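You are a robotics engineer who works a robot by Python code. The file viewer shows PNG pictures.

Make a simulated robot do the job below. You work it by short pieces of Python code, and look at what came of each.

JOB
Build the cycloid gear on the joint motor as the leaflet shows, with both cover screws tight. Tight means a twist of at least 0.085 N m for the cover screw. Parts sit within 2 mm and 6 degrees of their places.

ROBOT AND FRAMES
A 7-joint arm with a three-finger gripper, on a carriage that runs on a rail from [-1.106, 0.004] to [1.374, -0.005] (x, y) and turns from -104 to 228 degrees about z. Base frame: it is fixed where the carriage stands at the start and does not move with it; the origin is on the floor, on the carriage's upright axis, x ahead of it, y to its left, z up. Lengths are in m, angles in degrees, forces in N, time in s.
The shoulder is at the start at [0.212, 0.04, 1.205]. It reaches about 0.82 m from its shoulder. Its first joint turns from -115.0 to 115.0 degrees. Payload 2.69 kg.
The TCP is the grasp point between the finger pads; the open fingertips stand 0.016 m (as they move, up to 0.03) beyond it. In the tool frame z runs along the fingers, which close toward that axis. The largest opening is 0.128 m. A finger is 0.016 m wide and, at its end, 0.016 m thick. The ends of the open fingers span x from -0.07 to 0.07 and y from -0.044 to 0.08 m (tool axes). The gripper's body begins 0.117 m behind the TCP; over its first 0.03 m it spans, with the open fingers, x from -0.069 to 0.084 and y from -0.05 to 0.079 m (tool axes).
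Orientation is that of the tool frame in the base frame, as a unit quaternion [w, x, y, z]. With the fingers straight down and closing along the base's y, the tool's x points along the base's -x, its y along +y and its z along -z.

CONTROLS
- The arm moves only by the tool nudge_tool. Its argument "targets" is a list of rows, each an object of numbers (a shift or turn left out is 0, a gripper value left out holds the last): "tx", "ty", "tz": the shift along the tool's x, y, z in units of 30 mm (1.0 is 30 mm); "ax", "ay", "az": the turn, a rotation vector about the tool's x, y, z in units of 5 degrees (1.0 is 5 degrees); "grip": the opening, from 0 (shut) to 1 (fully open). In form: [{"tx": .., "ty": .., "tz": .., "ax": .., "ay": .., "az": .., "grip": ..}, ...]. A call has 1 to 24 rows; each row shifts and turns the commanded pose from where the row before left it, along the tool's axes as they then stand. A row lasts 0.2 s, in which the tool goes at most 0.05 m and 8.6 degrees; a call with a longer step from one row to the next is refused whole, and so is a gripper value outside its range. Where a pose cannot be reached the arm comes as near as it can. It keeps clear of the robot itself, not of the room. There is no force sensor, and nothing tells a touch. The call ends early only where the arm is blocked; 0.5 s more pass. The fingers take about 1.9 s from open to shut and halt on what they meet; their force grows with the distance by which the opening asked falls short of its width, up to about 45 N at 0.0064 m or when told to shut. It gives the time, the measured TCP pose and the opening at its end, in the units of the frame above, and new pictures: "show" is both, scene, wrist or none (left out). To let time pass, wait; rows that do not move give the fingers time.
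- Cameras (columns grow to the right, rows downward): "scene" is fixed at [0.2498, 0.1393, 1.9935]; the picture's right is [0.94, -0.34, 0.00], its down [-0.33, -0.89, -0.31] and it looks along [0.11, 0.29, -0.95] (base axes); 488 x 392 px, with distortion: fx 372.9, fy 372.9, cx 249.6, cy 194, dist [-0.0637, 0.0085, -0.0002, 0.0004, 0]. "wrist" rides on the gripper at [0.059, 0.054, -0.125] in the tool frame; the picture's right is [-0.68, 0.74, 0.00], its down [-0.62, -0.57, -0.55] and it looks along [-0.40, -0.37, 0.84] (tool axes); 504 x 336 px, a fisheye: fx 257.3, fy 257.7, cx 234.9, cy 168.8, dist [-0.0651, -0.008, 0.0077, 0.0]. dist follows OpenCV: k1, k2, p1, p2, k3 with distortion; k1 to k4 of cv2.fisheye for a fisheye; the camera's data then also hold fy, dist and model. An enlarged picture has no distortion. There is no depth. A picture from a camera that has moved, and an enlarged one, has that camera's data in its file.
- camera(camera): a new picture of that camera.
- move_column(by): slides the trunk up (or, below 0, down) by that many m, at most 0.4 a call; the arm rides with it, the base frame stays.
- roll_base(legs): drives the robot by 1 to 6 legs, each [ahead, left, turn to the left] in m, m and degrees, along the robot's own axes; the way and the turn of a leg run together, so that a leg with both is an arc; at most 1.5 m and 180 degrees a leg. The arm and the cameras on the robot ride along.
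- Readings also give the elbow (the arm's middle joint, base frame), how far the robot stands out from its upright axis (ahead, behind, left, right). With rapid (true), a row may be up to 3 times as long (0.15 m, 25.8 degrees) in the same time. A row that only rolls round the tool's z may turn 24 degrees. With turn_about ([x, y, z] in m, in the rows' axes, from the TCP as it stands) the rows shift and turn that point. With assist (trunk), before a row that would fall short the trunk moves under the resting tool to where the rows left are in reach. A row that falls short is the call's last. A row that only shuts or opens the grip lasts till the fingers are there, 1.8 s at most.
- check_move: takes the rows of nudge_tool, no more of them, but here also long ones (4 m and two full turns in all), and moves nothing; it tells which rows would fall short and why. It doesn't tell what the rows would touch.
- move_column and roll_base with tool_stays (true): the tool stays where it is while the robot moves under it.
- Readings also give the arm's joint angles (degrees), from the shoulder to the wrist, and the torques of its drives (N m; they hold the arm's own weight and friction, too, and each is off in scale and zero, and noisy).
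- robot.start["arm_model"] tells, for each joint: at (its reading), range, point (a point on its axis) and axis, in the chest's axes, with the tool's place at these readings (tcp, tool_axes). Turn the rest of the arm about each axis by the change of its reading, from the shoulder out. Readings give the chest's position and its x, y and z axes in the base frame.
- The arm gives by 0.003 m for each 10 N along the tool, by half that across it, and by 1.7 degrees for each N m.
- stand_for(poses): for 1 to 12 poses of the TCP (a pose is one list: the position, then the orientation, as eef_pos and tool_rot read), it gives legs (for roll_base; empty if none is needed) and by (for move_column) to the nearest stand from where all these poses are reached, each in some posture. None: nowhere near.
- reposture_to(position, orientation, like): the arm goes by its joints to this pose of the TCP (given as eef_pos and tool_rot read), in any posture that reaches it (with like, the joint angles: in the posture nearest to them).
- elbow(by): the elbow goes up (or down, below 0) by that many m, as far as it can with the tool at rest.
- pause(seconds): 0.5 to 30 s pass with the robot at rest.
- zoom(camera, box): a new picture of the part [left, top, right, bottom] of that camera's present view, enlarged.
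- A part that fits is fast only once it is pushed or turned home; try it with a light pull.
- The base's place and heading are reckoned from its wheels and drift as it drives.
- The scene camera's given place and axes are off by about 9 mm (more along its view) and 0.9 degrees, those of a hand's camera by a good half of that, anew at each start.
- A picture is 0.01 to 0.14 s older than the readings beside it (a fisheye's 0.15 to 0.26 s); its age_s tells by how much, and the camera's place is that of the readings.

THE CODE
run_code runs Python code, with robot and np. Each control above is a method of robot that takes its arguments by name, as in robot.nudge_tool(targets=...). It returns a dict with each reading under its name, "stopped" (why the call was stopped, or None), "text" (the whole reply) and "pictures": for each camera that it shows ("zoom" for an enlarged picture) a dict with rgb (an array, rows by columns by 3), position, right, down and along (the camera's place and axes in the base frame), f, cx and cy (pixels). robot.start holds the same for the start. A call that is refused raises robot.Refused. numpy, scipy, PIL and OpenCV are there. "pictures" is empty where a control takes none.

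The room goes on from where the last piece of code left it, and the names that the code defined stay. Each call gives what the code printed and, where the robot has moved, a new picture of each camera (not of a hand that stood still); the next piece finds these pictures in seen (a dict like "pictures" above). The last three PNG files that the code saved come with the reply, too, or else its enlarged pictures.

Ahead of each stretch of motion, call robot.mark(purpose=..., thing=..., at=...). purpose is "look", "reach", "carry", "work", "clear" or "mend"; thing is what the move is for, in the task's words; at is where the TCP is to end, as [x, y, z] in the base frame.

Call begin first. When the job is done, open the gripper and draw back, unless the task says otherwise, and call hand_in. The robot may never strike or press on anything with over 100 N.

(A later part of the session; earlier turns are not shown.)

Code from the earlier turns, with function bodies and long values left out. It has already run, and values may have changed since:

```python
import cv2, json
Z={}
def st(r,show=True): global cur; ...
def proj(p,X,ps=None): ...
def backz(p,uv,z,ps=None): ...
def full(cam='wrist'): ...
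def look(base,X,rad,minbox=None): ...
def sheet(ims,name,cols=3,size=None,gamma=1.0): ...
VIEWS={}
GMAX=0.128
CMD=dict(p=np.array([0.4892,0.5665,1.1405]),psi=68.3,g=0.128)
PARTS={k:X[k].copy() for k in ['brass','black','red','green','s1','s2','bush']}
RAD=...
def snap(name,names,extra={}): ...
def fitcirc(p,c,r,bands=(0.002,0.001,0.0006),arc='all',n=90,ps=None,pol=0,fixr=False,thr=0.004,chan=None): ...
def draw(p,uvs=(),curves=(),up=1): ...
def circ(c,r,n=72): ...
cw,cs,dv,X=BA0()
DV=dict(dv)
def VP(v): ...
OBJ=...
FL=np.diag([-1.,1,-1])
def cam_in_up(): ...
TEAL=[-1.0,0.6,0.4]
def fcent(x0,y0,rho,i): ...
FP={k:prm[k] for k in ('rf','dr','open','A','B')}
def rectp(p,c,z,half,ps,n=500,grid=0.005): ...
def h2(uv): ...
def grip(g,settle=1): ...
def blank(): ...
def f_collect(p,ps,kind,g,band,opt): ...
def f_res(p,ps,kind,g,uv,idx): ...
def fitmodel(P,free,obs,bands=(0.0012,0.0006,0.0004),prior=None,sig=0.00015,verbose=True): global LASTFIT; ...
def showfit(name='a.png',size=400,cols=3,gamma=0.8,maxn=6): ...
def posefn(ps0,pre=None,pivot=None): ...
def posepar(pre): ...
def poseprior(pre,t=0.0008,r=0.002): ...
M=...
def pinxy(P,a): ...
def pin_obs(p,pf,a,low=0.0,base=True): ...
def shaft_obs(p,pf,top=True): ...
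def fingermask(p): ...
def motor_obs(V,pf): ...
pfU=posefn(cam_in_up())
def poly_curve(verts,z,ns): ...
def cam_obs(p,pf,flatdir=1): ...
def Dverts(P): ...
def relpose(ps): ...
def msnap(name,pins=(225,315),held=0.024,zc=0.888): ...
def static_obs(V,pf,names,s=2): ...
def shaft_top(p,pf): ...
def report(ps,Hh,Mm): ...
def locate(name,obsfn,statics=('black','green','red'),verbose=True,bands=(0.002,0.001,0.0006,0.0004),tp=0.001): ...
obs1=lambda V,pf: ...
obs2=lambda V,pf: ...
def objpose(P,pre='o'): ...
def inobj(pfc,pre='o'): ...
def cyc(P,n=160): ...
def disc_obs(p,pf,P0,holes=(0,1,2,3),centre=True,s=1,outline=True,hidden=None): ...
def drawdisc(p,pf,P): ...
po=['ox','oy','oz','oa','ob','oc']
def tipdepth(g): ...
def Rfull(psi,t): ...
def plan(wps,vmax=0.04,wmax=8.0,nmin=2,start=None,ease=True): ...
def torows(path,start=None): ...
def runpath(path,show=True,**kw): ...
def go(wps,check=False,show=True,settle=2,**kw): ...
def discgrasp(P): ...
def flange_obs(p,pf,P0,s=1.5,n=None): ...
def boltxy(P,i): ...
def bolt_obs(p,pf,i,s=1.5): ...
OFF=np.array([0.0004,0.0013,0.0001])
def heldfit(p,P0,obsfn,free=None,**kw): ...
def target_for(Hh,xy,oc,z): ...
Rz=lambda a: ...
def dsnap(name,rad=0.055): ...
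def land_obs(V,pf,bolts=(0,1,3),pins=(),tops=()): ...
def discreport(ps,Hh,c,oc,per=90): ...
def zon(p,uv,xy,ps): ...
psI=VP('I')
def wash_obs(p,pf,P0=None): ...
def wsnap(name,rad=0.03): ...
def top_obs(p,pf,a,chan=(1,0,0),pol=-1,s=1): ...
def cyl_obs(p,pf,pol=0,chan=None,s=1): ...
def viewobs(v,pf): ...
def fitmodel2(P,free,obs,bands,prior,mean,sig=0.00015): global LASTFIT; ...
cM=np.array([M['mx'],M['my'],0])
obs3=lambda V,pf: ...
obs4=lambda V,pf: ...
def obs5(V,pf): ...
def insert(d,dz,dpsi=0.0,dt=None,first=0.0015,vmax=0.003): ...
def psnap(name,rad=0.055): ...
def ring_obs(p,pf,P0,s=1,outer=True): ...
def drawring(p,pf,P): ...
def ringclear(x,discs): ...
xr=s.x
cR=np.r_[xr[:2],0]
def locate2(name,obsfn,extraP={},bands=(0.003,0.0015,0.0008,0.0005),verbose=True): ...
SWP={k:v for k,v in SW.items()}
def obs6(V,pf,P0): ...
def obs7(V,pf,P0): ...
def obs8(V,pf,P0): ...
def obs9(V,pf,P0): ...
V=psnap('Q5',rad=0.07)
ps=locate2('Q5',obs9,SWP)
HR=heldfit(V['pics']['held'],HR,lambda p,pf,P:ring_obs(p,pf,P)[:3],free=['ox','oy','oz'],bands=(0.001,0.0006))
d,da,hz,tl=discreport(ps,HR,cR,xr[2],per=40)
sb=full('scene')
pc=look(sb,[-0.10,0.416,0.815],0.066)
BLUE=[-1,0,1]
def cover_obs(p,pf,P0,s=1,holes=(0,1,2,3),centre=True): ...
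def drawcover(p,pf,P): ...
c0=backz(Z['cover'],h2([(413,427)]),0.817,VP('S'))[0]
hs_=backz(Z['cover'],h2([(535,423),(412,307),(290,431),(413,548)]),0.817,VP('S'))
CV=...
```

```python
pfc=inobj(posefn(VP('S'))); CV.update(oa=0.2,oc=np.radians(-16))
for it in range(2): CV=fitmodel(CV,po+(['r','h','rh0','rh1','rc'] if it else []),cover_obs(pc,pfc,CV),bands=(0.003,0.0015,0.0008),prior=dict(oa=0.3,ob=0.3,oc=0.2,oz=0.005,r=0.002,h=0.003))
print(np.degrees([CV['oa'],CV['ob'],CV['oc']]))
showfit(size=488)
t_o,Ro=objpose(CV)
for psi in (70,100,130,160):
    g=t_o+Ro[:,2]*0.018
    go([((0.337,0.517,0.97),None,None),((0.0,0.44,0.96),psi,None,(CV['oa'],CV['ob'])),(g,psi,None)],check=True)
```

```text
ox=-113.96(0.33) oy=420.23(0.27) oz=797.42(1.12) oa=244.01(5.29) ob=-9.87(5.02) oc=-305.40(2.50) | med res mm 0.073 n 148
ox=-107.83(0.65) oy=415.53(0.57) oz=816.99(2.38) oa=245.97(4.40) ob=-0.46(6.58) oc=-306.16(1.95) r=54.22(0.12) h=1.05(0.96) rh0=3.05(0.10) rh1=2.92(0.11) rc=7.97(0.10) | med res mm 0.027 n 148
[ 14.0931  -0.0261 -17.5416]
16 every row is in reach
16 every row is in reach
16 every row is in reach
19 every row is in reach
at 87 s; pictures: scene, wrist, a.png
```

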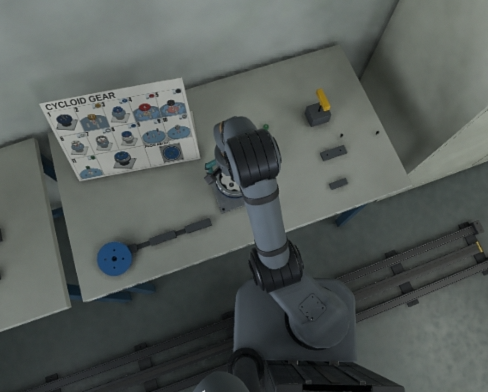

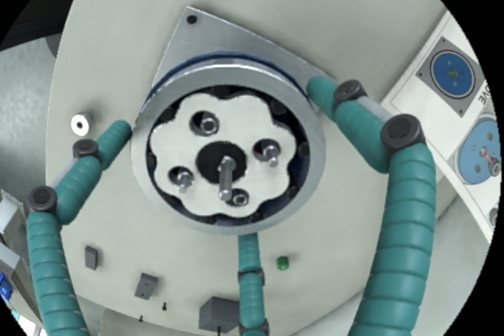

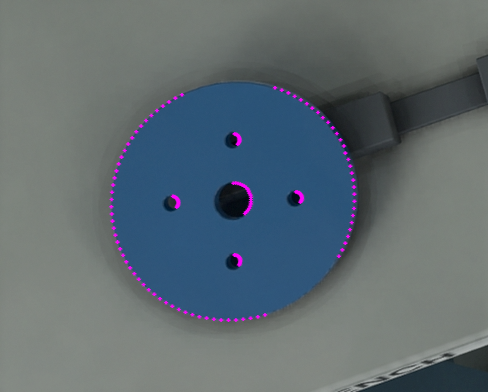

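```python
CV.update(h=0.0065,oz=0.820); d_=np.array([CV['ox'],CV['oy'],0.817])-VP('S')[0]; pcv=VP('S')[0]+d_*(0.820-VP('S')[0][2])/d_[2]; CV.update(ox=pcv[0],oy=pcv[1])
t_o,Ro=objpose(CV); G=t_o+Ro[:,2]*0.017; tC=np.array([CV['oa'],0.0]); print(G)
robot.mark(purpose='reach',thing='cover',at=[float(x) for x in G])
hov=G+Ro[:,2]*0.028-OFF
w=[((0.3376,0.5169,0.962),70,None),((0.2,0.49,0.97),85,None,tC*0.3),((-0.05,0.41,0.93),110,0.12,tC*0.9),(hov+Ro[:,2]*0.03,120,None,tC),(hov,120,None)]
go(w,vmax=0.042)
PARTS['cover']=t_o; RAD['cover']=0.06
V=snap('R',['cover']); DV['R']=np.zeros(6); psR=VP('R'); pfc=inobj(posefn(psR))
Q=fitmodel(CV,['ox','oy','oz','oc'],cover_obs(V['pics']['cover'],pfc,CV),bands=(0.005,0.002,0.001),prior=dict(oc=0.2))
Q=fitmodel(Q,po+['r','h','rh0','rh1','rc'],cover_obs(V['pics']['cover'],pfc,Q),bands=(0.0015,0.0008,0.0005),prior=dict(oa=0.05,ob=0.05,oc=0.2,r=0.002,h=0.003))
showfit(size=600,gamma=0.7)
```

```text
[-0.1069  0.4107  0.8365]
t=90.1 p [-0.1071  0.4046  0.8623] ypr [120.39 -12.15  -7.11] gap 0.1205 stopped None 
   q [-82.7, 0.8, 50.4, 91.9, -32.9, 38.0, 39.8] tau [0.43, 0.13, -16.15, -4.26, -0.26, -0.28, 0.06] base [0.367, -0.0014, 68.3] chestz 1.1401
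   cmd [-0.1074  0.4026  0.8635] 120.0 err mm [ 0.3  2.  -1.2] rows 17
ox=-105.52(0.05) oy=415.10(0.10) oz=822.32(0.09) oc=-307.11(2.56) | med res mm 0.066 n 148
ox=-105.65(0.04) oy=414.44(0.16) oz=823.30(0.25) oa=246.22(2.50) ob=-0.86(1.63) oc=-307.61(1.44) r=53.76(0.09) h=7.26(0.80) rh0=3.15(0.08) rh1=3.27(0.08) rc=8.06(0.07) | med res mm 0.027 n 148
at 90 s; pictures: scene, wrist, a.png
```

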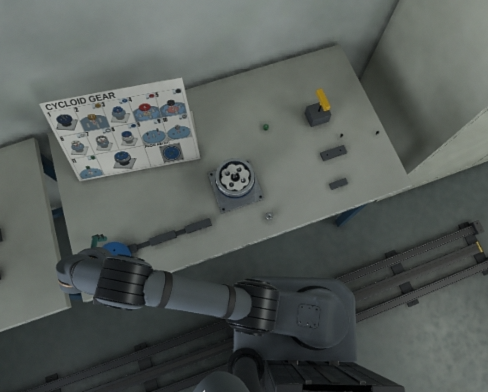

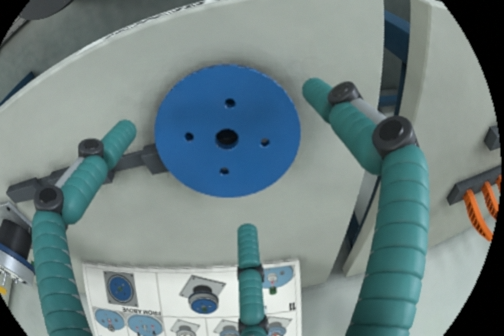

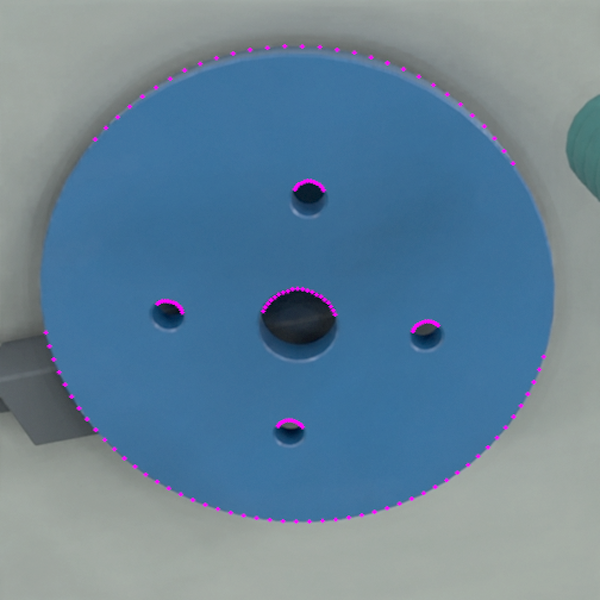

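```python
CV=dict(Q); b=V['base']; t_o,Ro=objpose(CV); hp=[]
for i in range(4): hp.append(look(b,t_o+Ro@[CV['Rh']*np.cos(np.pi/2*i),CV['Rh']*np.sin(np.pi/2*i),-0.002],0.008,minbox=36))
hc_=look(b,t_o,0.014,minbox=40); pso=pfc(CV)
ims=[rectp(hp[i],[CV['Rh']*np.cos(np.pi/2*i),CV['Rh']*np.sin(np.pi/2*i)],0.0,0.006,pso,n=260,grid=0.001) for i in range(4)]+[rectp(hc_,[0,0],0.0,0.012,pso,n=260,grid=0.002)]
sheet(ims,'a.png',cols=5,gamma=0.7)
sb=full('scene'); q=look(sb,[M['mx'],M['my'],0.89],0.07); sheet([rectp(q,[M['mx'],M['my']],M['zf']+0.0235,0.068,VP('S'),n=560,grid=0)],'b.png',gamma=0.7)
Q=fitmodel(CV,['h'],[(hc_,pfc,'arc',lambda P:(0,0,-P['h'],P['rc']),dict(arc=(-50,50),n=20,chan=BLUE,pol=1))],bands=(0.002,0.001))
```

```text
h=6.38(0.12) | med res mm 0.033 n 20
at 90 s; pictures: a.png, b.png
```

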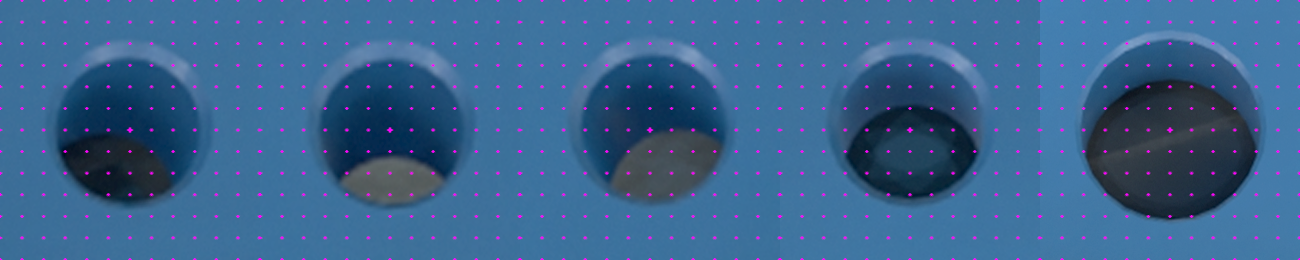

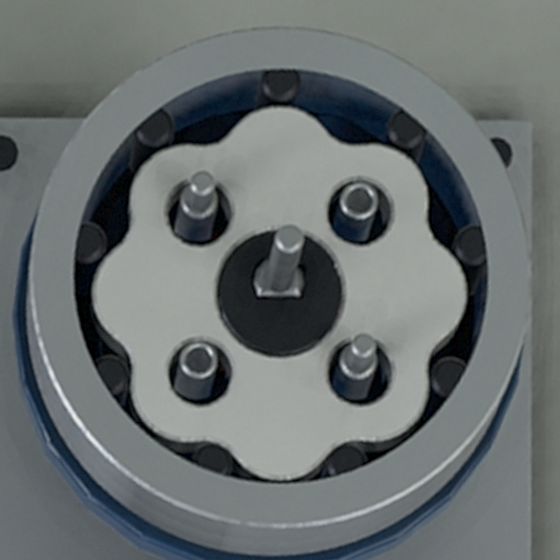

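```python
CV['h']=0.0066; CV['rh0']=CV['rh1']=0.00322
tp_,RU=relpose(psR); G=t_o+Ro[:,2]*(tipdepth(0.108)-0.0061); dn=Ro[:,2]-RU[:,2]; print(G-tp_,np.degrees(dn))
go([(CMD['p']+G-tp_,None,None,CMD['t']+np.array([-dn[1],dn[0]])*0.7)],vmax=0.01,settle=1)
V=snap('R2',['cover'])
HC=dict(CV,ox=0.0,oy=0.0,oz=-0.0163,oa=0.0,ob=0.0,oc=CV['oc']-np.radians(120))
HC=heldfit(V['pics']['cover'],HC,cover_obs,bands=(0.003,0.0015,0.0006),prior=dict(oa=0.02,ob=0.02,oc=0.1)); blank()
```

```text
[ 0.0009  0.0061 -0.0241] [-0.0763 -0.0051 -0.0013]
t=91.2 p [-0.1059  0.4109  0.8389] ypr [120.39 -12.15  -7.11] gap 0.1205 stopped None 
   q [-82.3, 1.1, 54.3, 90.5, -33.7, 35.2, 41.8] tau [0.35, -0.13, -16.53, -4.1, -0.25, -0.25, 0.03] base [0.367, -0.0014, 68.3] chestz 1.1401
   cmd [-0.1065  0.4087  0.8394] 120.0 err mm [ 0.6  2.2 -0.5] rows 5
ox=-0.30(0.06) oy=-0.54(0.06) oz=-18.54(0.11) oa=1.29(1.44) ob=4.77(1.43) oc=-2390.58(1.59) | med res mm 0.051 n 148
at 91 s; pictures: scene, wrist, a.png
```

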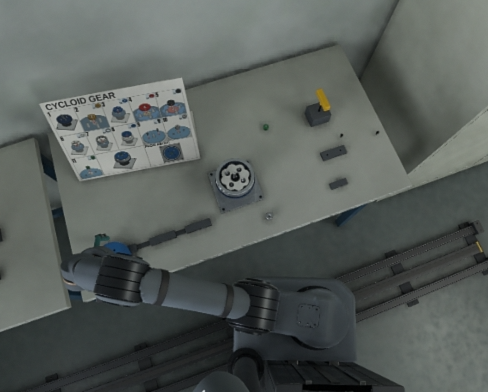

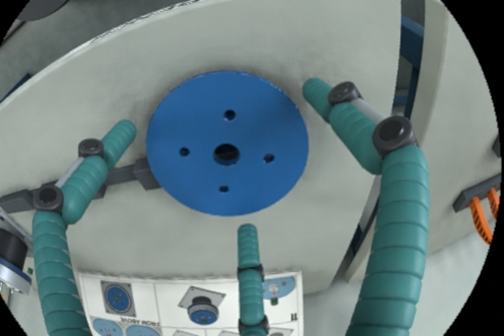

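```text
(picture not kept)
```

```python
dlt=Rfull(CMD['psi'],CMD['t'])@FL@np.array([-0.0002,-0.0003,-0.002])
rows=torows(np.array([np.r_[CMD['p']+dlt,CMD['psi'],CMD['g'],CMD['t']]]))+[dict(grip=0.103/GMAX),dict(tx=0.0),dict(tx=0.0)]
st(robot.nudge_tool(targets=rows)); CMD['p']=CMD['p']+dlt; CMD['g']=0.103
V=snap('R3',['cover'])
HC=heldfit(V['pics']['cover'],HC,cover_obs,bands=(0.003,0.0015,0.0006),prior=dict(oa=0.03,ob=0.03,oc=0.1)); print(np.degrees(HC['oc'])); showfit(size=400)
```

```text
t=92.4 p [-0.1058  0.4106  0.8366] ypr [120.9  -12.06  -7.07] gap 0.1077 stopped None 
   q [-82.1, 1.0, 54.5, 90.7, -33.5, 34.7, 41.4] tau [0.16, 0.03, -16.18, -4.61, -0.39, -0.21, 0.04] base [0.367, -0.0014, 68.3] chestz 1.1401
ox=0.30(0.05) oy=-0.21(0.05) oz=-14.89(0.10) oa=-6.06(1.42) ob=1.82(1.54) oc=-2411.49(1.78) | med res mm 0.050 n 140
-138.16799334215753
at 92 s; pictures: scene, wrist, a.png
```

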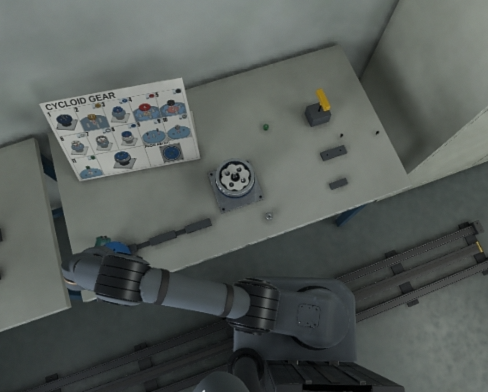

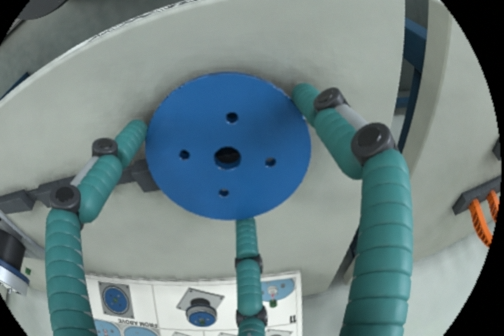

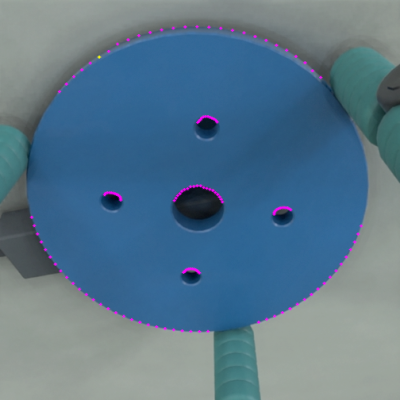

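```python
psi=np.degrees(M['th'])+45-np.degrees(HC['oc'])-90; tp=cM-Rz(psi)@[HC['ox'],HC['oy'],0]; print(psi,tp)
robot.mark(purpose='carry',thing='cover',at=[float(tp[0]),float(tp[1]),0.922])
w=[(CMD['p']+Ro[:,2]*0.045,None,None),((-0.03,0.42,0.94),112,None,tC*0.7),((0.15,0.475,0.975),102,None,tC*0.2),((0.28,0.505,0.975),95,None,(0,0)),((tp[0]-0.0002,tp[1]-0.002,0.968),psi,None)]
go(w,vmax=0.038)
V=dsnap('T',rad=0.062)
ps=locate2('T',lambda V,pf,P0:sum([bolt_obs(V['pics']['bolt%d'%i],pf,i) for i in (0,1,3)],[])+flange_obs(V['pics']['fl'],pf,P0)+static_obs(V,pf,['bush','green']))
HC=heldfit(V['pics']['held'],HC,lambda p,pf,P:cover_obs(p,pf,P),bands=(0.002,0.001,0.0006),prior=dict(oa=0.02,ob=0.02,oc=0.1))
d,da,hz,tl=discreport(ps,HC,cM,np.radians(45)+M['th']); showfit(size=500)
```

```text
92.92363333344451 [0.337  0.5194 0.    ]
t=96.0 p [0.3364 0.5192 0.969 ] ypr [92.75  0.08 -0.08] gap 0.1077 stopped None 
   q [-38.1, 14.9, 20.5, 117.3, -13.1, 49.3, -14.1] tau [-0.01, -0.11, -11.88, -4.56, -0.11, -0.12, -0.01] base [0.3669, -0.0014, 68.3] chestz 1.14
   cmd [0.3368 0.5174 0.968 ] 92.92 err mm [-0.4  1.8  1. ] rows 17
ex=2.38(0.24) ey=0.02(0.14) ez=1.02(0.23) ea=-2.34(0.78) eb=13.93(1.59) ec=1.45(0.33) | med res mm 0.071 n 175
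ox=0.37(0.05) oy=-0.24(0.06) oz=-15.33(0.09) oa=-11.48(1.55) ob=-2.37(1.60) oc=-2416.72(1.70) | med res mm 0.048 n 142
tool [0.3393 0.5216 0.9692] need mm [-2.15 -2.18] deg 0.38 bottom over flange 71.37 tilt corr deg [0.01 0.04]
at 96 s; pictures: scene, wrist, a.png
```

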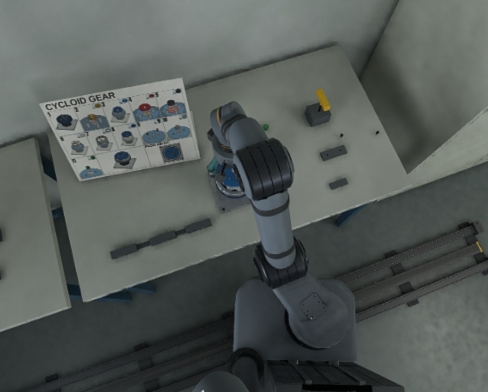

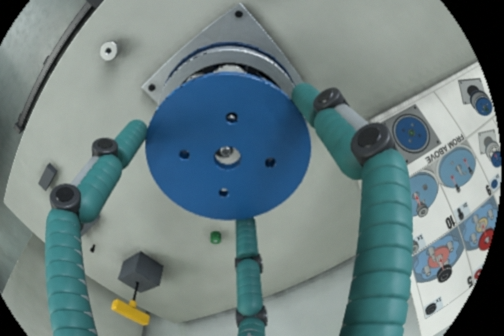

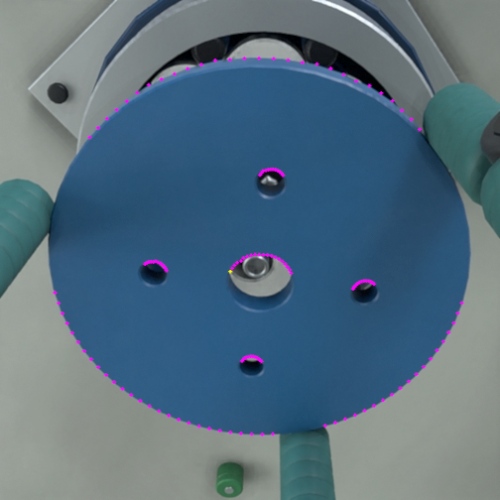

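```python
for k,vsx in (('bush',['H','H2','K','K2','K3','M']),('green',['D','E','E2','E4','H','H2'])):
    o=OBJ[k]; ob=[]
    for v in vsx:
        if k in VIEWS[v]['pics']: ob+=cyl_obs(VIEWS[v]['pics'][k],posefn(VIEWS[v]['ps']),s=2)
    Q=fitmodel(dict(x=o['c'][0],y=o['c'][1],zt=o['zt'],h=o['zt']-o['zb'],r=o['r']),['x','y','zt','h','r'],ob,bands=(0.002,0.001),prior=dict(zt=0.001,h=0.001,r=0.0002))
    print(k,o); o.update(c=np.array([Q['x'],Q['y']]),zt=Q['zt'],zb=Q['zt']-Q['h'],r=Q['r'])
obsT=lambda V,pf,P0:sum([bolt_obs(V['pics']['bolt%d'%i],pf,i) for i in (0,1)],[])+static_obs(V,pf,['bush','green'],s=3)
ps=locate2('T',obsT); d,da,hz,tl=discreport(ps,HC,cM,np.radians(45)+M['th']); showfit(size=250,cols=4)
```

```text
x=405.54(0.23) y=381.62(0.16) zt=817.14(0.45) h=9.71(0.25) r=11.75(0.06) | med res mm 0.034 n 598
bush {'c': array([0.4047, 0.3812]), 'zt': np.float64(0.8184588493603732), 'r': np.float64(0.011689805194701364), 'zb': np.float64(0.8086120332633778)}
x=510.26(0.20) y=689.88(0.24) zt=815.01(0.25) h=15.58(0.17) r=8.70(0.07) | med res mm 0.110 n 579
green {'c': array([0.5088, 0.6887]), 'zt': np.float64(0.8151321419951041), 'r': np.float64(0.008834086887887121), 'zb': np.float64(0.8002359084341294)}
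ex=0.52(0.41) ey=-0.10(0.20) ez=-0.48(0.28) ea=-1.38(1.18) eb=0.48(2.51) ec=1.49(0.32) | med res mm 0.022 n 160
tool [0.3374 0.5215 0.9677] need mm [-0.59 -2.08] deg 0.38 bottom over flange 69.87 tilt corr deg [-0.05  0.81]
at 96 s; pictures: a.png
```

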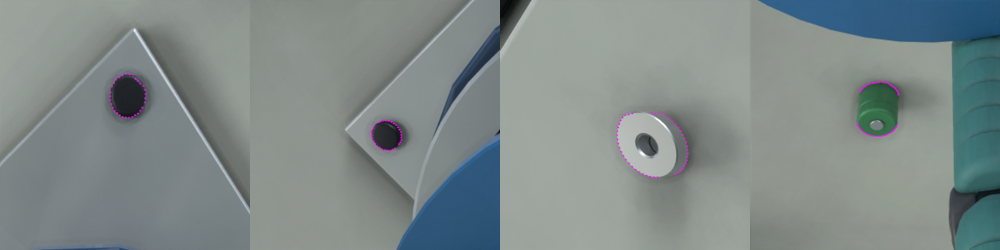

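```python
dd=np.array([-0.0003,-0.0013,0])
go([(CMD['p']+dd+[0,0,-0.012],CMD['psi']+da,None,CMD['t']+tl*0.75),(CMD['p']+dd+[0,0,-(hz-0.0375)],None,None)],vmax=0.012)
V=psnap('T2',rad=0.062)
def shaft_side(p,pf,z0,z1,**kw): return [(p,pf,'side',lambda P:(P['mx'],P['my'],P['zf']+z0,P['rsh'],P['zf']+z1),dict(s=1.0,**kw))]
obsT2=lambda V,pf,P0:obsT(V,pf,P0)+top_obs(V['pics']['t0'],pf,0,chan=(1,0,-0.5),pol=-1,s=0.7)+shaft_side(V['pics']['t0'],pf,0.044,0.05,chan=[1,0,-0.5],pol=-1)
ps=locate2('T2',obsT2); showfit(size=280,cols=5,gamma=0.7)
HC=heldfit(V['pics']['held'],HC,lambda p,pf,P:cover_obs(p,pf,P),bands=(0.001,0.0006),prior=dict(oa=0.02,ob=0.02,oc=0.1))
d,da,hz,tl=discreport(ps,HC,cM,np.radians(45)+M['th'])
```

```text
t=97.3 p [0.3358 0.5182 0.9356] ypr [93.49 -0.18  0.64] gap 0.1077 stopped None 
   q [-38.2, 15.5, 24.4, 120.8, -9.3, 40.2, -13.6] tau [0.16, -0.84, -11.56, -4.77, -0.06, 0.01, 0.01] base [0.367, -0.0014, 68.3] chestz 1.14
   cmd [0.3365 0.5161 0.9356] 93.3 err mm [-0.7  2.1 -0. ] rows 6
ex=0.27(0.04) ey=-0.37(0.05) ez=-1.87(0.07) ea=3.16(0.31) eb=0.12(0.32) ec=1.62(0.32) | med res mm 0.031 n 189
ox=0.29(0.05) oy=-0.33(0.06) oz=-15.10(0.11) oa=-5.90(1.39) ob=-1.71(1.56) oc=-2407.83(1.68) | med res mm 0.060 n 140
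tool [0.3363 0.5179 0.9354] need mm [0.8  1.44] deg -0.72 bottom over flange 37.77 tilt corr deg [-0.42 -0.3 ]
at 97 s; pictures: scene, wrist, a.png
```

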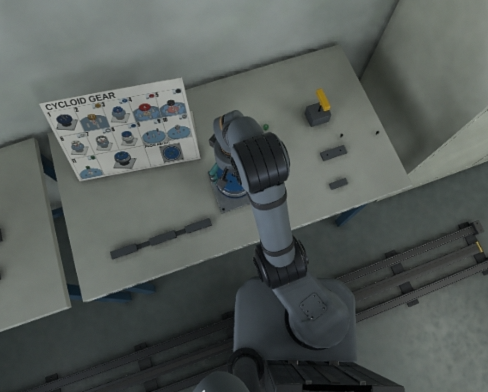

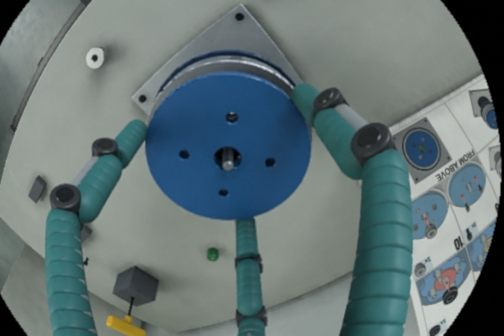

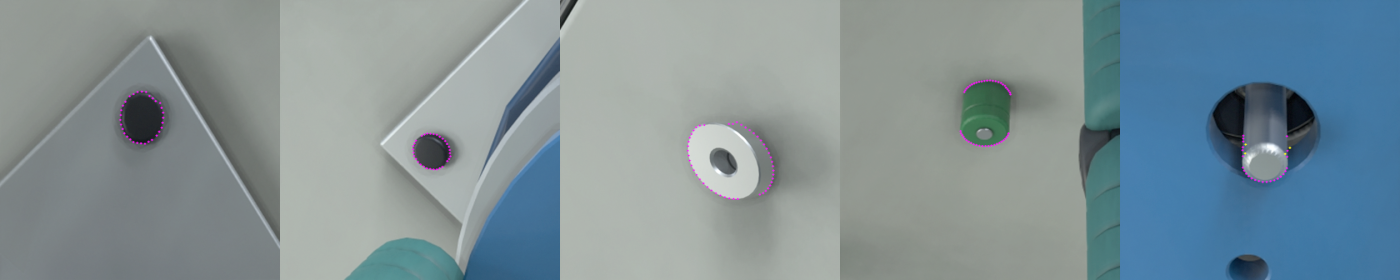

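```python
def coverfit(V,HC):
    b=dict(V['base'],pose=cam_in_up()); t,Ro=objpose(HC); pf=inobj(pfU); ob=cover_obs(V['pics']['held'],pf,HC,holes=())
    for i in range(4):
        p=look(b,t+Ro@[HC['Rh']*np.cos(np.pi/2*i),HC['Rh']*np.sin(np.pi/2*i),0],0.008,minbox=40); V['pics']['h%d'%i]=p
        hc=lambda P,i=i:(P['Rh']*np.cos(np.pi/2*i),P['Rh']*np.sin(np.pi/2*i))
        ob.append((p,pf,'arc',lambda P,hc=hc:(*hc(P),-P['c'],P['rh0']),dict(arc=(-180,170),n=36,chan=[0,0.5,1],pol=1,bs=0.8,s=1.3)))
    return fitmodel(HC,po+['rh0','c'],ob,bands=(0.0008,0.0005),prior=dict(oa=0.02,ob=0.02,oc=0.1,rh0=0.0002,c=0.0003))
HC=coverfit(V,HC); showfit(size=260,cols=5,gamma=0.7)
d,da,hz,tl=discreport(ps,HC,cM,np.radians(45)+M['th'])
```

```text
ox=0.37(0.05) oy=-0.30(0.05) oz=-15.26(0.09) oa=-8.48(1.47) ob=-2.11(1.50) oc=-2412.91(1.14) rh0=3.36(0.02) c=-0.10(0.08) | med res mm 0.052 n 236
tool [0.3363 0.5179 0.9354] need mm [0.81 1.35] deg -0.42 bottom over flange 37.60 tilt corr deg [-0.45 -0.15]
at 97 s; pictures: a.png
```

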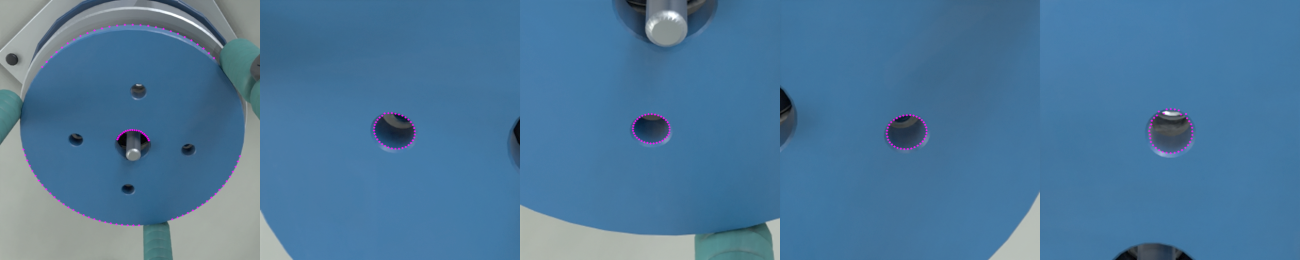

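```python
go([(CMD['p']+d*0.85+[0,0.0001,-0.0018],CMD['psi']+da*0.8,None,CMD['t']+tl*0.7)],nmin=2)
V=psnap('T3',rad=0.062); ps=locate2('T3',obsT2); HC=coverfit(V,HC)
d,da,hz,tl=discreport(ps,HC,cM,np.radians(45)+M['th']); blank()
```

```text
t=98.2 p [0.337  0.5192 0.9329] ypr [92.84  0.3   0.82] gap 0.1077 stopped None 
   q [-37.9, 15.5, 25.2, 120.1, -9.1, 40.7, -13.8] tau [-0.27, -0.1, -11.9, -4.71, -0.04, 0.04, 0.01] base [0.367, -0.0014, 68.3] chestz 1.14
   cmd [0.3372 0.5174 0.9338] 92.96 err mm [-0.2  1.8 -0.9] rows 4
ex=-0.03(0.04) ey=0.01(0.04) ez=-0.83(0.07) ea=0.76(0.30) eb=-0.77(0.33) ec=2.64(0.32) | med res mm 0.027 n 190
ox=0.39(0.06) oy=-0.33(0.06) oz=-15.30(0.10) oa=-7.99(1.44) ob=-2.23(1.53) oc=-2412.18(1.13) rh0=3.36(0.02) c=-0.08(0.08) | med res mm 0.051 n 236
tool [0.3375 0.5196 0.9338] need mm [-0.37 -0.2 ] deg 0.05 bottom over flange 35.99 tilt corr deg [ 0.07 -0.35]
at 98 s; pictures: scene, wrist, a.png
```

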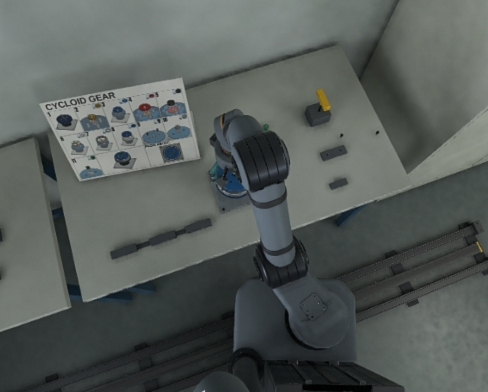

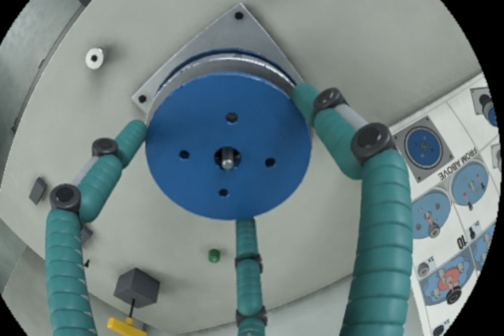

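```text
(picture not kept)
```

```python
insert(d*0.7,hz-0.0245,dt=tl*0.4,first=0.001,vmax=0.0025)
V=psnap('T4',rad=0.062); ps=locate2('T4',obsT2)
HC=heldfit(V['pics']['held'],HC,lambda p,pf,P:cover_obs(p,pf,P,holes=(1,3) if 0 else ()),free=['ox','oy','oz','oa','ob'],bands=(0.002,0.001,0.0006),prior=dict(oa=0.02,ob=0.02))
d,da,hz,tl=discreport(ps,HC,cM,np.radians(45)+M['th']); sheet([V['pics']['held']['rgb']],'a.png',gamma=0.7)
```

```text
t=100.3 p [0.336  0.519  0.9228] ypr [92.92  0.48  0.34] gap 0.1077 stopped None 
   q [-38.3, 15.6, 27.0, 120.3, -9.3, 38.5, -12.2] tau [0.09, -0.26, -11.78, -4.14, 0.04, -0.03, -0.08] base [0.367, -0.0014, 68.3] chestz 1.14
   cmd [0.3369 0.5172 0.9223] 92.96 err mm [-0.9  1.8  0.5] rows 10
ex=-0.98(0.04) ey=0.47(0.04) ez=-0.82(0.07) ea=3.51(0.29) eb=0.81(0.31) ec=2.51(0.31) | med res mm 0.026 n 192
ox=0.24(0.06) oy=-0.18(0.06) oz=-15.10(0.10) oa=-8.69(1.68) ob=-4.90(1.91) | med res mm 0.033 n 93
tool [0.3368 0.5196 0.9232] need mm [ 0.31 -0.05] deg 0.02 bottom over flange 25.51 tilt corr deg [0.01 0.13]
at 100 s; pictures: scene, wrist, a.png
```

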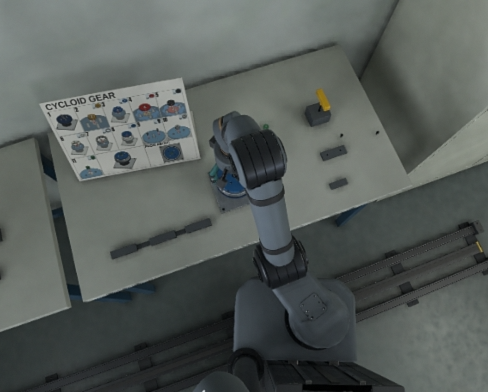

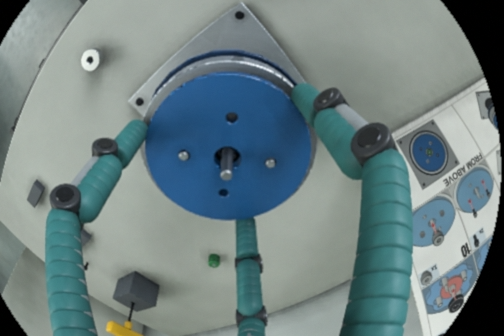

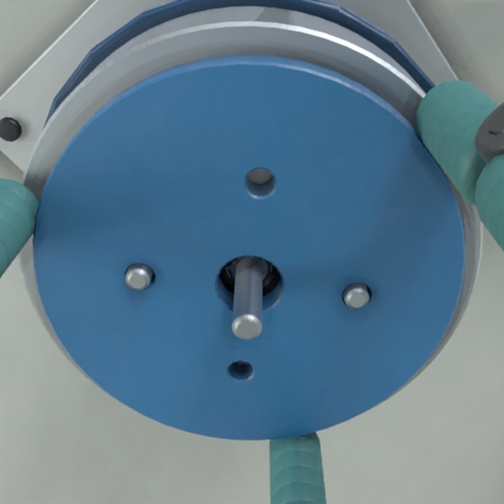

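```python
robot.mark(purpose='clear',thing='cover',at=[0.337,0.519,0.97])
grip(0.118,settle=2)
V=psnap('T5',rad=0.062); ps=locate2('T5',obsT2)
Q=dict(HC,ox=M['mx'],oy=M['my'],oz=M['zf']+0.032,oa=0.0,ob=0.0,oc=np.radians(45)+M['th'])
SC=fitmodel(Q,po,cover_obs(V['pics']['held'],inobj(posefn(ps)),Q,holes=(0,2)),bands=(0.0015,0.0006),prior=dict(oa=0.02,ob=0.02,oc=0.1))
print('cover',np.round(1000*(np.array([SC['ox'],SC['oy'],SC['oz']])-[M['mx'],M['my'],M['zf']]),2))
sb=full('scene'); q1=look(sb,X['s1'],0.015,minbox=30); q2=look(sb,X['s2'],0.015,minbox=30)
sheet([VIEWS['I']['pics']['s1']['rgb'],q1['rgb'],q2['rgb']],'a.png',gamma=0.5,size=440)
for k in ('s1','s2','green'):
    print(k,end=' '); go([((0.337,0.517,0.98),None,None),(np.r_[PARTS[k][:2],0.95],120,None),(np.r_[(X[k][:2] if k in X else PARTS[k][:2]),0.838],120,None)],check=True)
```

```text
t=101.3 p [0.3356 0.5197 0.922 ] ypr [92.92  0.48  0.34] gap 0.118 stopped None 
   q [-38.4, 15.6, 27.2, 120.4, -9.2, 38.2, -12.2] tau [0.26, -0.2, -11.48, -4.18, -0.01, 0.02, -0.01] base [0.367, -0.0014, 68.3] chestz 1.14
ex=0.68(0.04) ey=0.08(0.04) ez=-0.02(0.07) ea=2.72(0.29) eb=-0.02(0.31) ec=0.93(0.31) | med res mm 0.023 n 192
ox=336.93(0.05) oy=519.81(0.05) oz=908.13(0.10) oa=-1.71(1.50) ob=0.04(1.59) oc=782.04(2.70) | med res mm 0.038 n 124
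cover [-0.29  0.07 32.58]
s1 16 every row is in reach
s2 19 would fall short: row 19 (row 19: the arm is stretched; short by 0.02 m and 0.0 degrees; no clear posture reaches the last pose from here; it does with the tool turned by [7.0, -13.0, 0.0] degrees about the base axes; with assist the robot looks for a place from which the rows are in reach)
green 12 every row is in reach
at 101 s; pictures: scene, wrist, a.png
```

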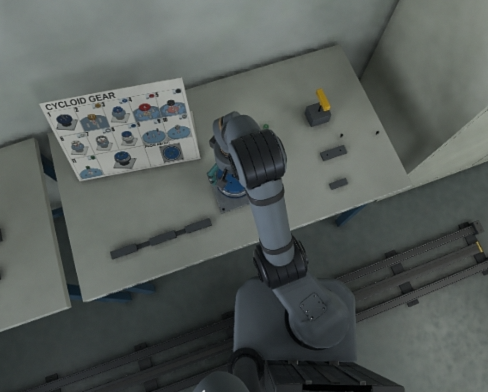

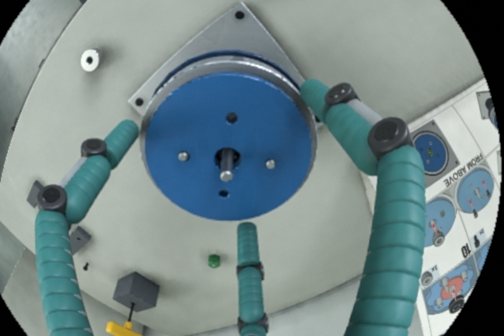

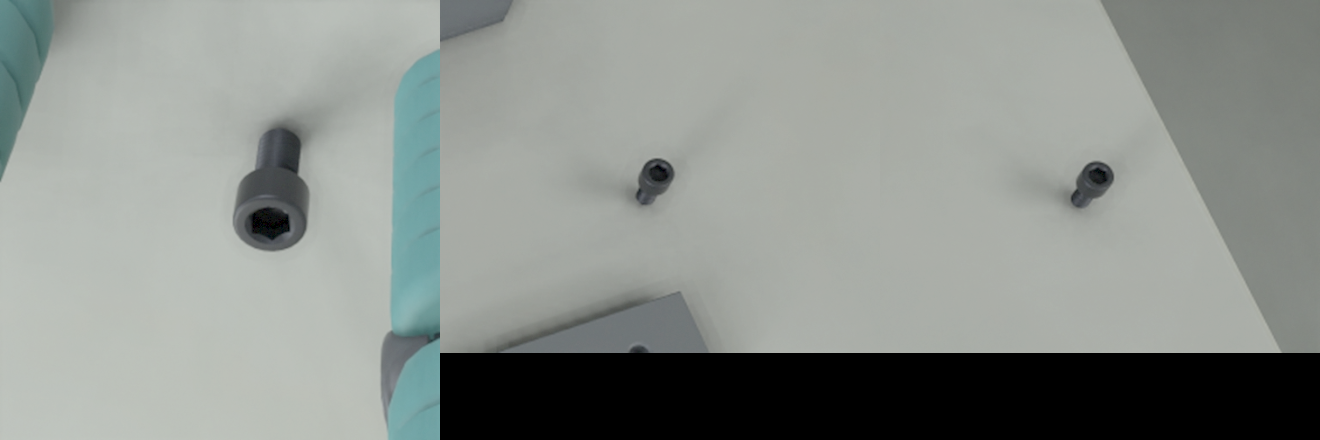

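```python
def screw_obs(p,pf,tip=True,s=1):
    o=[(p,pf,'arc',lambda P:(P['x'],P['y'],P['zt'],P['r']),dict(arc='far',n=30,pol=1,s=s)),
       (p,pf,'side',lambda P:(P['x'],P['y'],P['zt']-P['hh']+0.0005,P['r'],P['zt']-0.0003),dict(n=6,pol=1,s=s)),
       (p,pf,'arc',lambda P:(P['x'],P['y'],P['zt']-P['hh'],P['r']),dict(arc=(100,135),n=6,pol=1,s=s)),(p,pf,'arc',lambda P:(P['x'],P['y'],P['zt']-P['hh'],P['r']),dict(arc=(225,260),n=6,pol=1,s=s))]
    if tip: o+=[(p,pf,'side',lambda P:(P['x'],P['y'],P['zt']-P['L']+0.0003,P['rs'],P['zt']-P['L']+0.004),dict(n=6,pol=1,s=s)),(p,pf,'arc',lambda P:(P['x'],P['y'],P['zt']-P['L'],P['rs']),dict(arc=(110,250),n=14,pol=1,s=s))]
    return o
p=VIEWS['I']['pics']['s1']; top=backz(p,np.array([[270,221]])*504/440,0.8195,psI)[0]; print(top)
SS=dict(x=top[0],y=top[1],zt=0.8193,r=0.0052,hh=0.0055,L=0.017,rs=0.003)
SS=fitmodel(SS,['x','y','r','hh','L','rs'],screw_obs(p,posefn(psI)),bands=(0.0015,0.0008,0.0005))
print('tip z',SS['zt']-SS['L'])
im=draw(p,[d_[5] for d_ in LASTFIT[1]]); sheet([im[120:320,210:410]],'a.png',size=500,gamma=0.5)
```

```text
[0.7478 0.5665 0.8195]
x=748.35(0.06) y=566.45(0.02) r=4.78(0.03) hh=5.64(0.18) L=16.12(0.13) rs=2.92(0.04) | med res mm 0.016 n 80
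tip z 0.8031761355588657
at 101 s; pictures: a.png
```

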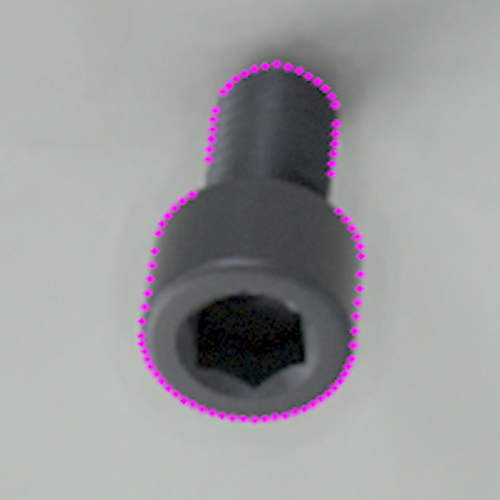

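```python
go([(CMD['p']+[0,0,0.055],CMD['psi']+8,None,(0,0))],settle=0)
robot.mark(purpose='reach',thing='cover screw',at=[0.748,0.565,0.84])
h=np.radians(cur['robot x, y, heading'][2]); dv_=np.array([0.12,-0.00044]); b0=np.array(cur['robot x, y, heading'])
r=st(robot.roll_base(legs=[[float(dv_@[np.cos(h),np.sin(h)]),float(dv_@[-np.sin(h),np.cos(h)]),0.0]]))
b1=np.array(cur['robot x, y, heading']); print(b1-b0)
Rr=Rz(b1[2]-b0[2]); CMD['p']=np.r_[b1[:2],0]+Rr@(CMD['p']-np.r_[b0[:2],0]); CMD['psi']+=b1[2]-b0[2]; print(CMD)
PARTS['s1']=np.array([0.748,0.565,0.81]); PARTS['s2']=np.array([0.872,0.531,0.81])
hov=np.array([0.748,0.565,0.862])-OFF
w=[((0.60,0.53,0.97),130,0.07),((0.73,0.55,0.93),165,0.024),(hov+[0,0,0.02],180,None),(hov,180,None)]
go(w,check=True); blank()
```

```text
t=102.4 p [0.3361 0.5197 0.9764] ypr [100.87  -0.22  -0.26] gap 0.118 stopped None 
   q [-39.0, 15.9, 19.1, 117.0, -13.7, 50.9, -22.7] tau [0.71, -0.38, -10.91, -5.27, -0.13, 0.0, 0.01] base [0.367, -0.0014, 68.3] chestz 1.1399
   cmd [0.3369 0.5172 0.9773] 100.96 err mm [-0.8  2.5 -0.9] rows 3
t=104.0 p [0.4549 0.5183 0.9771] ypr [100.87   0.23   0.1 ] gap 0.118 stopped None 
   q [-38.7, 15.8, 19.2, 116.8, -13.5, 51.4, -23.2] tau [0.18, -0.56, -10.59, -4.68, 0.08, 0.0, -0.07] base [0.486, -0.0004, 68.3] chestz 1.1408
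[0.119 0.001 0.   ]
{'p': array([0.4559, 0.5182, 0.9773]), 'psi': np.float64(100.96310074905995), 'g': 0.118, 't': array([0., 0.])}
12 every row is in reach
at 104 s; pictures: scene, wrist, a.png
```

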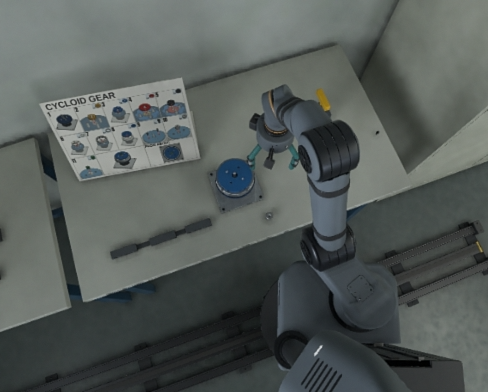

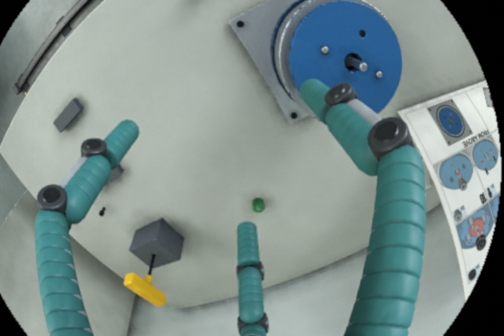

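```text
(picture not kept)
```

```python
go(w)
RAD['s1']=RAD['s2']=0.018
V=snap('U',['s1','s2']); DV['U']=np.zeros(6); psU_=VP('U')
sheet([V['pics']['s1']['rgb']],'a.png',gamma=0.6)
```

```text
t=106.9 p [0.7461 0.5613 0.8638] ypr [-179.89   -0.23    0.46] gap 0.0234 stopped None 
   q [1.2, 3.0, 48.1, 94.5, -11.5, 44.0, -127.3] tau [-0.3, 0.45, -15.48, -4.36, 0.08, -0.13, 0.03] base [0.4865, -0.0004, 68.3] chestz 1.1415
   cmd [0.7476 0.5637 0.8619] 180.0 err mm [-1.5 -2.4  1.9] rows 14
at 107 s; pictures: scene, wrist, a.png
```

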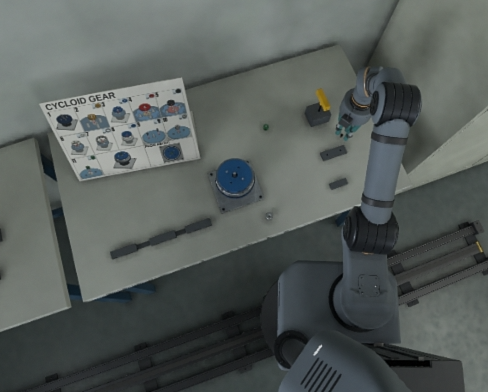

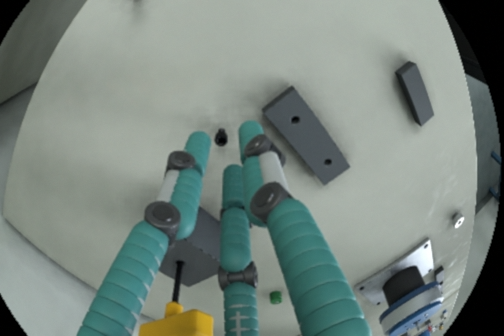

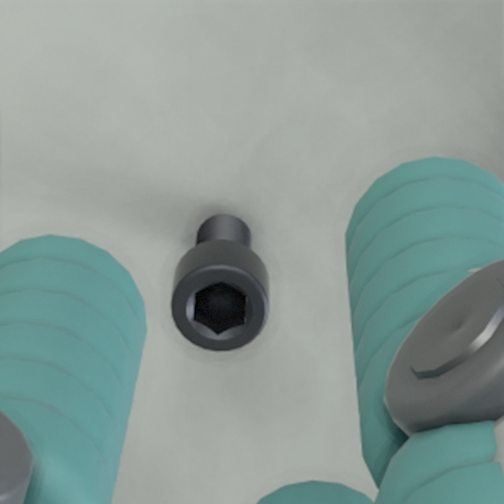

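```python
SS=fitmodel(dict(SS,zt=0.8184),['x','y','r','hh','L','rs'],screw_obs(VIEWS['I']['pics']['s1'],posefn(psI)),bands=(0.0015,0.0008,0.0005))
p=V['pics']['s1']; top=backz(p,np.array([[220,307]]),0.8175,psU_)[0]
Q=fitmodel(dict(SS,x=top[0],y=top[1],zt=0.8175),['x','y'],screw_obs(p,posefn(psU_)),bands=(0.001,0.0005))
Q2=fitmodel(Q,['x','y','zt'],screw_obs(p,posefn(psU_)),bands=(0.0005,))
def blockholes(V,ps,z=0.8105):
    out=[]
    for n in('h1','h2'):
        q=look(V['base'],np.r_[X[n][:2],z],0.012); c=backz(q,[[252,252]],z,ps)[0]
        g=cv2.GaussianBlur(q['rgb'].mean(2),(0,0),6); g[:120]=255;g[-120:]=255;g[:,:120]=255;g[:,-120:]=255; v_,u_=np.unravel_index(g.argmin(),g.shape)
        f=fitcirc(q,backz(q,[[u_,v_]],z,ps)[0],0.0033,(0.002,0.001,0.0006),ps=ps,pol=1); out.append(f['c']); print(n,f['c'],f['r'],f['rms'])
    return np.linalg.norm(out[0]-out[1])
dW=blockholes(V,psU_); dS=blockholes(dict(base=full('scene')),VP('S')); print(dW,dS,'block top in this view',psU_[0][2]-(psU_[0][2]-0.8105)*dS/dW)
tp_,RU=relpose(psU_); print(tp_,np.array([Q2['x'],Q2['y'],Q2['zt']])-tp_,tipdepth(0.0096)); blank()
```

```text
x=749.17(0.06) y=566.46(0.02) r=4.81(0.03) hh=5.67(0.18) L=16.21(0.13) rs=2.93(0.04) | med res mm 0.016 n 80
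x=748.31(0.03) y=569.09(0.03) | med res mm 0.053 n 80
x=748.72(0.19) y=568.63(0.21) zt=818.73(0.56) | med res mm 0.024 n 80
h1 [0.6714 0.5186 0.8105] 0.003137370579723657 1.7836793193187777e-05
h2 [0.7215 0.5184 0.8105] 0.0031514433817263652 1.1007790570287035e-05
h1 [0.6714 0.5178 0.8105] 0.0031050138540722003 3.138626812123095e-05
h2 [0.6715 0.5178 0.8105] 0.0030921930430424785 2.5215616544743043e-05
0.05014386918970457 0.0001128863837035177 block top in this view 0.9860206626274483
[0.7472 0.5633 0.8626] [ 0.0015  0.0053 -0.0438] 0.027596820736215916
at 107 s; pictures: a.png
```

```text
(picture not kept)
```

```python
def tipfit(z0=None):
    g=cur['finger_gap']; b=dict(full(),pose=cam_in_up()); psu=cam_in_up(); z0=z0 or -(tipdepth(g)-0.0037); out=[]
    for i in (0,2):
        c=np.array(fcent(0,0,g/2+FP['dr'],i)); p=look(b,[*c,z0+0.003],0.013,minbox=40); p['nomask']=True
        ob=[(p,pfU,'arc',lambda P:(P['x'],P['y'],P['z'],FP['rf']),dict(arc=(115,245),n=24,chan=TEAL,pol=-1))]
        Q=fitmodel(dict(x=c[0],y=c[1],z=z0),['z'],ob,bands=(0.002,0.001),verbose=False); out.append(Q['z'])
    print('gap',g,'apparent tip',np.round(1000*np.array(out),2),'model',round(1000*z0,2)); return out
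tipfit()
dlt=np.array([0.7485,0.5689,0.818+0.0224])-tp_; print(dlt)
go([(CMD['p']+[dlt[0],dlt[1]-0.0005,-0.010],None,0.018),(CMD['p']+dlt+[0,-0.0005,0],None,None)],vmax=0.007)
def ssnap(name):
    return snap(name,[],extra={'held':(np.array(cur['eef_pos'])-[0,0,0.028],0.016)})
V=ssnap('U2'); HS=dict(SS,x=0.0,y=0.0,zt=-0.0224)
HS=fitmodel(HS,['x','y','zt'],screw_obs(V['pics']['held'],pfU),bands=(0.003,0.0015,0.0008,0.0005),prior=dict(zt=0.001)); tipfit(); showfit(size=400,gamma=0.6) if False else None
sheet([draw(V['pics']['held'],curves=[proj(V['pics']['held'],circ([HS['x'],HS['y'],z],r_),cam_in_up()) for z,r_ in ((HS['zt'],HS['r']),(HS['zt']-HS['L'],HS['rs']))])],'a.png',gamma=0.6)
```

```text
gap 0.0234 apparent tip [-25.67 -25.55] model -25.29
[ 0.0013  0.0056 -0.0222]
t=108.3 p [0.747  0.5667 0.8393] ypr [180.     0.    -0.11] gap 0.0175 stopped None 
   q [1.1, 3.0, 51.6, 93.7, -10.3, 40.1, -126.1] tau [-0.04, -0.26, -15.89, -3.86, -0.03, -0.09, -0.06] base [0.4865, -0.0004, 68.3] chestz 1.1415
   cmd [0.7489 0.5688 0.8397] 180.0 err mm [-1.9 -2.1 -0.4] rows 7
x=-0.74(0.19) y=-1.39(0.20) zt=-21.50(0.49) | med res mm 0.032 n 80
gap 0.0175 apparent tip [-25.16 -25.09] model -24.78
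at 108 s; pictures: scene, wrist, a.png
```

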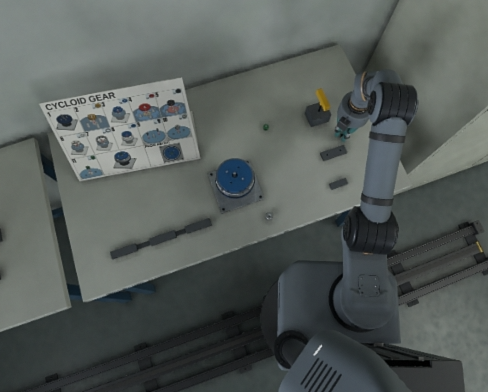

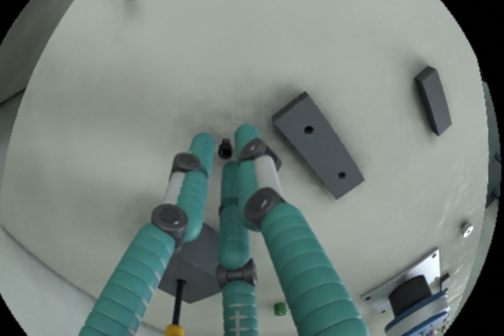

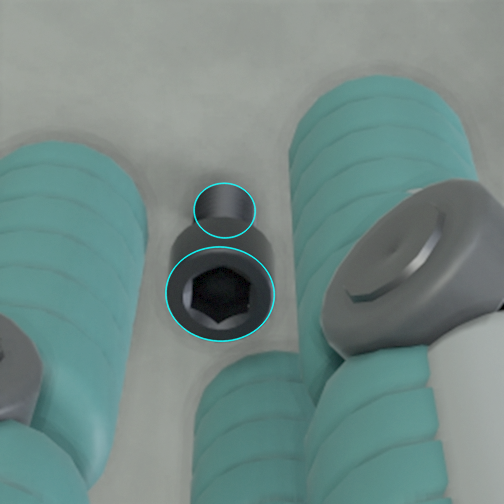

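```python
def shift_grip(dU,g,settle=2,pre=1):
    dlt=Rfull(CMD['psi'],CMD['t'])@FL@np.array(dU)
    rows=torows(np.array([np.r_[CMD['p']+dlt,CMD['psi'],CMD['g'],CMD['t']]]))+[dict(tx=0.0)]*pre+[dict(grip=g/GMAX)]+[dict(tx=0.0)]*settle
    r=st(robot.nudge_tool(targets=rows)); CMD['p']=CMD['p']+dlt; CMD['g']=g; return r
shift_grip([-0.0006,-0.0014,0.0002],0.0055)
V=ssnap('U3')
sheet([V['pics']['held']['rgb']],'a.png',gamma=0.6)
```

```text
t=110.0 p [0.7468 0.5693 0.8383] ypr [-179.89    0.     -0.11] gap 0.0093 stopped None 
   q [1.1, 2.9, 51.9, 93.0, -10.5, 40.6, -126.3] tau [0.22, -0.34, -15.79, -4.05, -0.04, -0.05, -0.03] base [0.4865, -0.0004, 68.3] chestz 1.1415
at 110 s; pictures: scene, wrist, a.png
```

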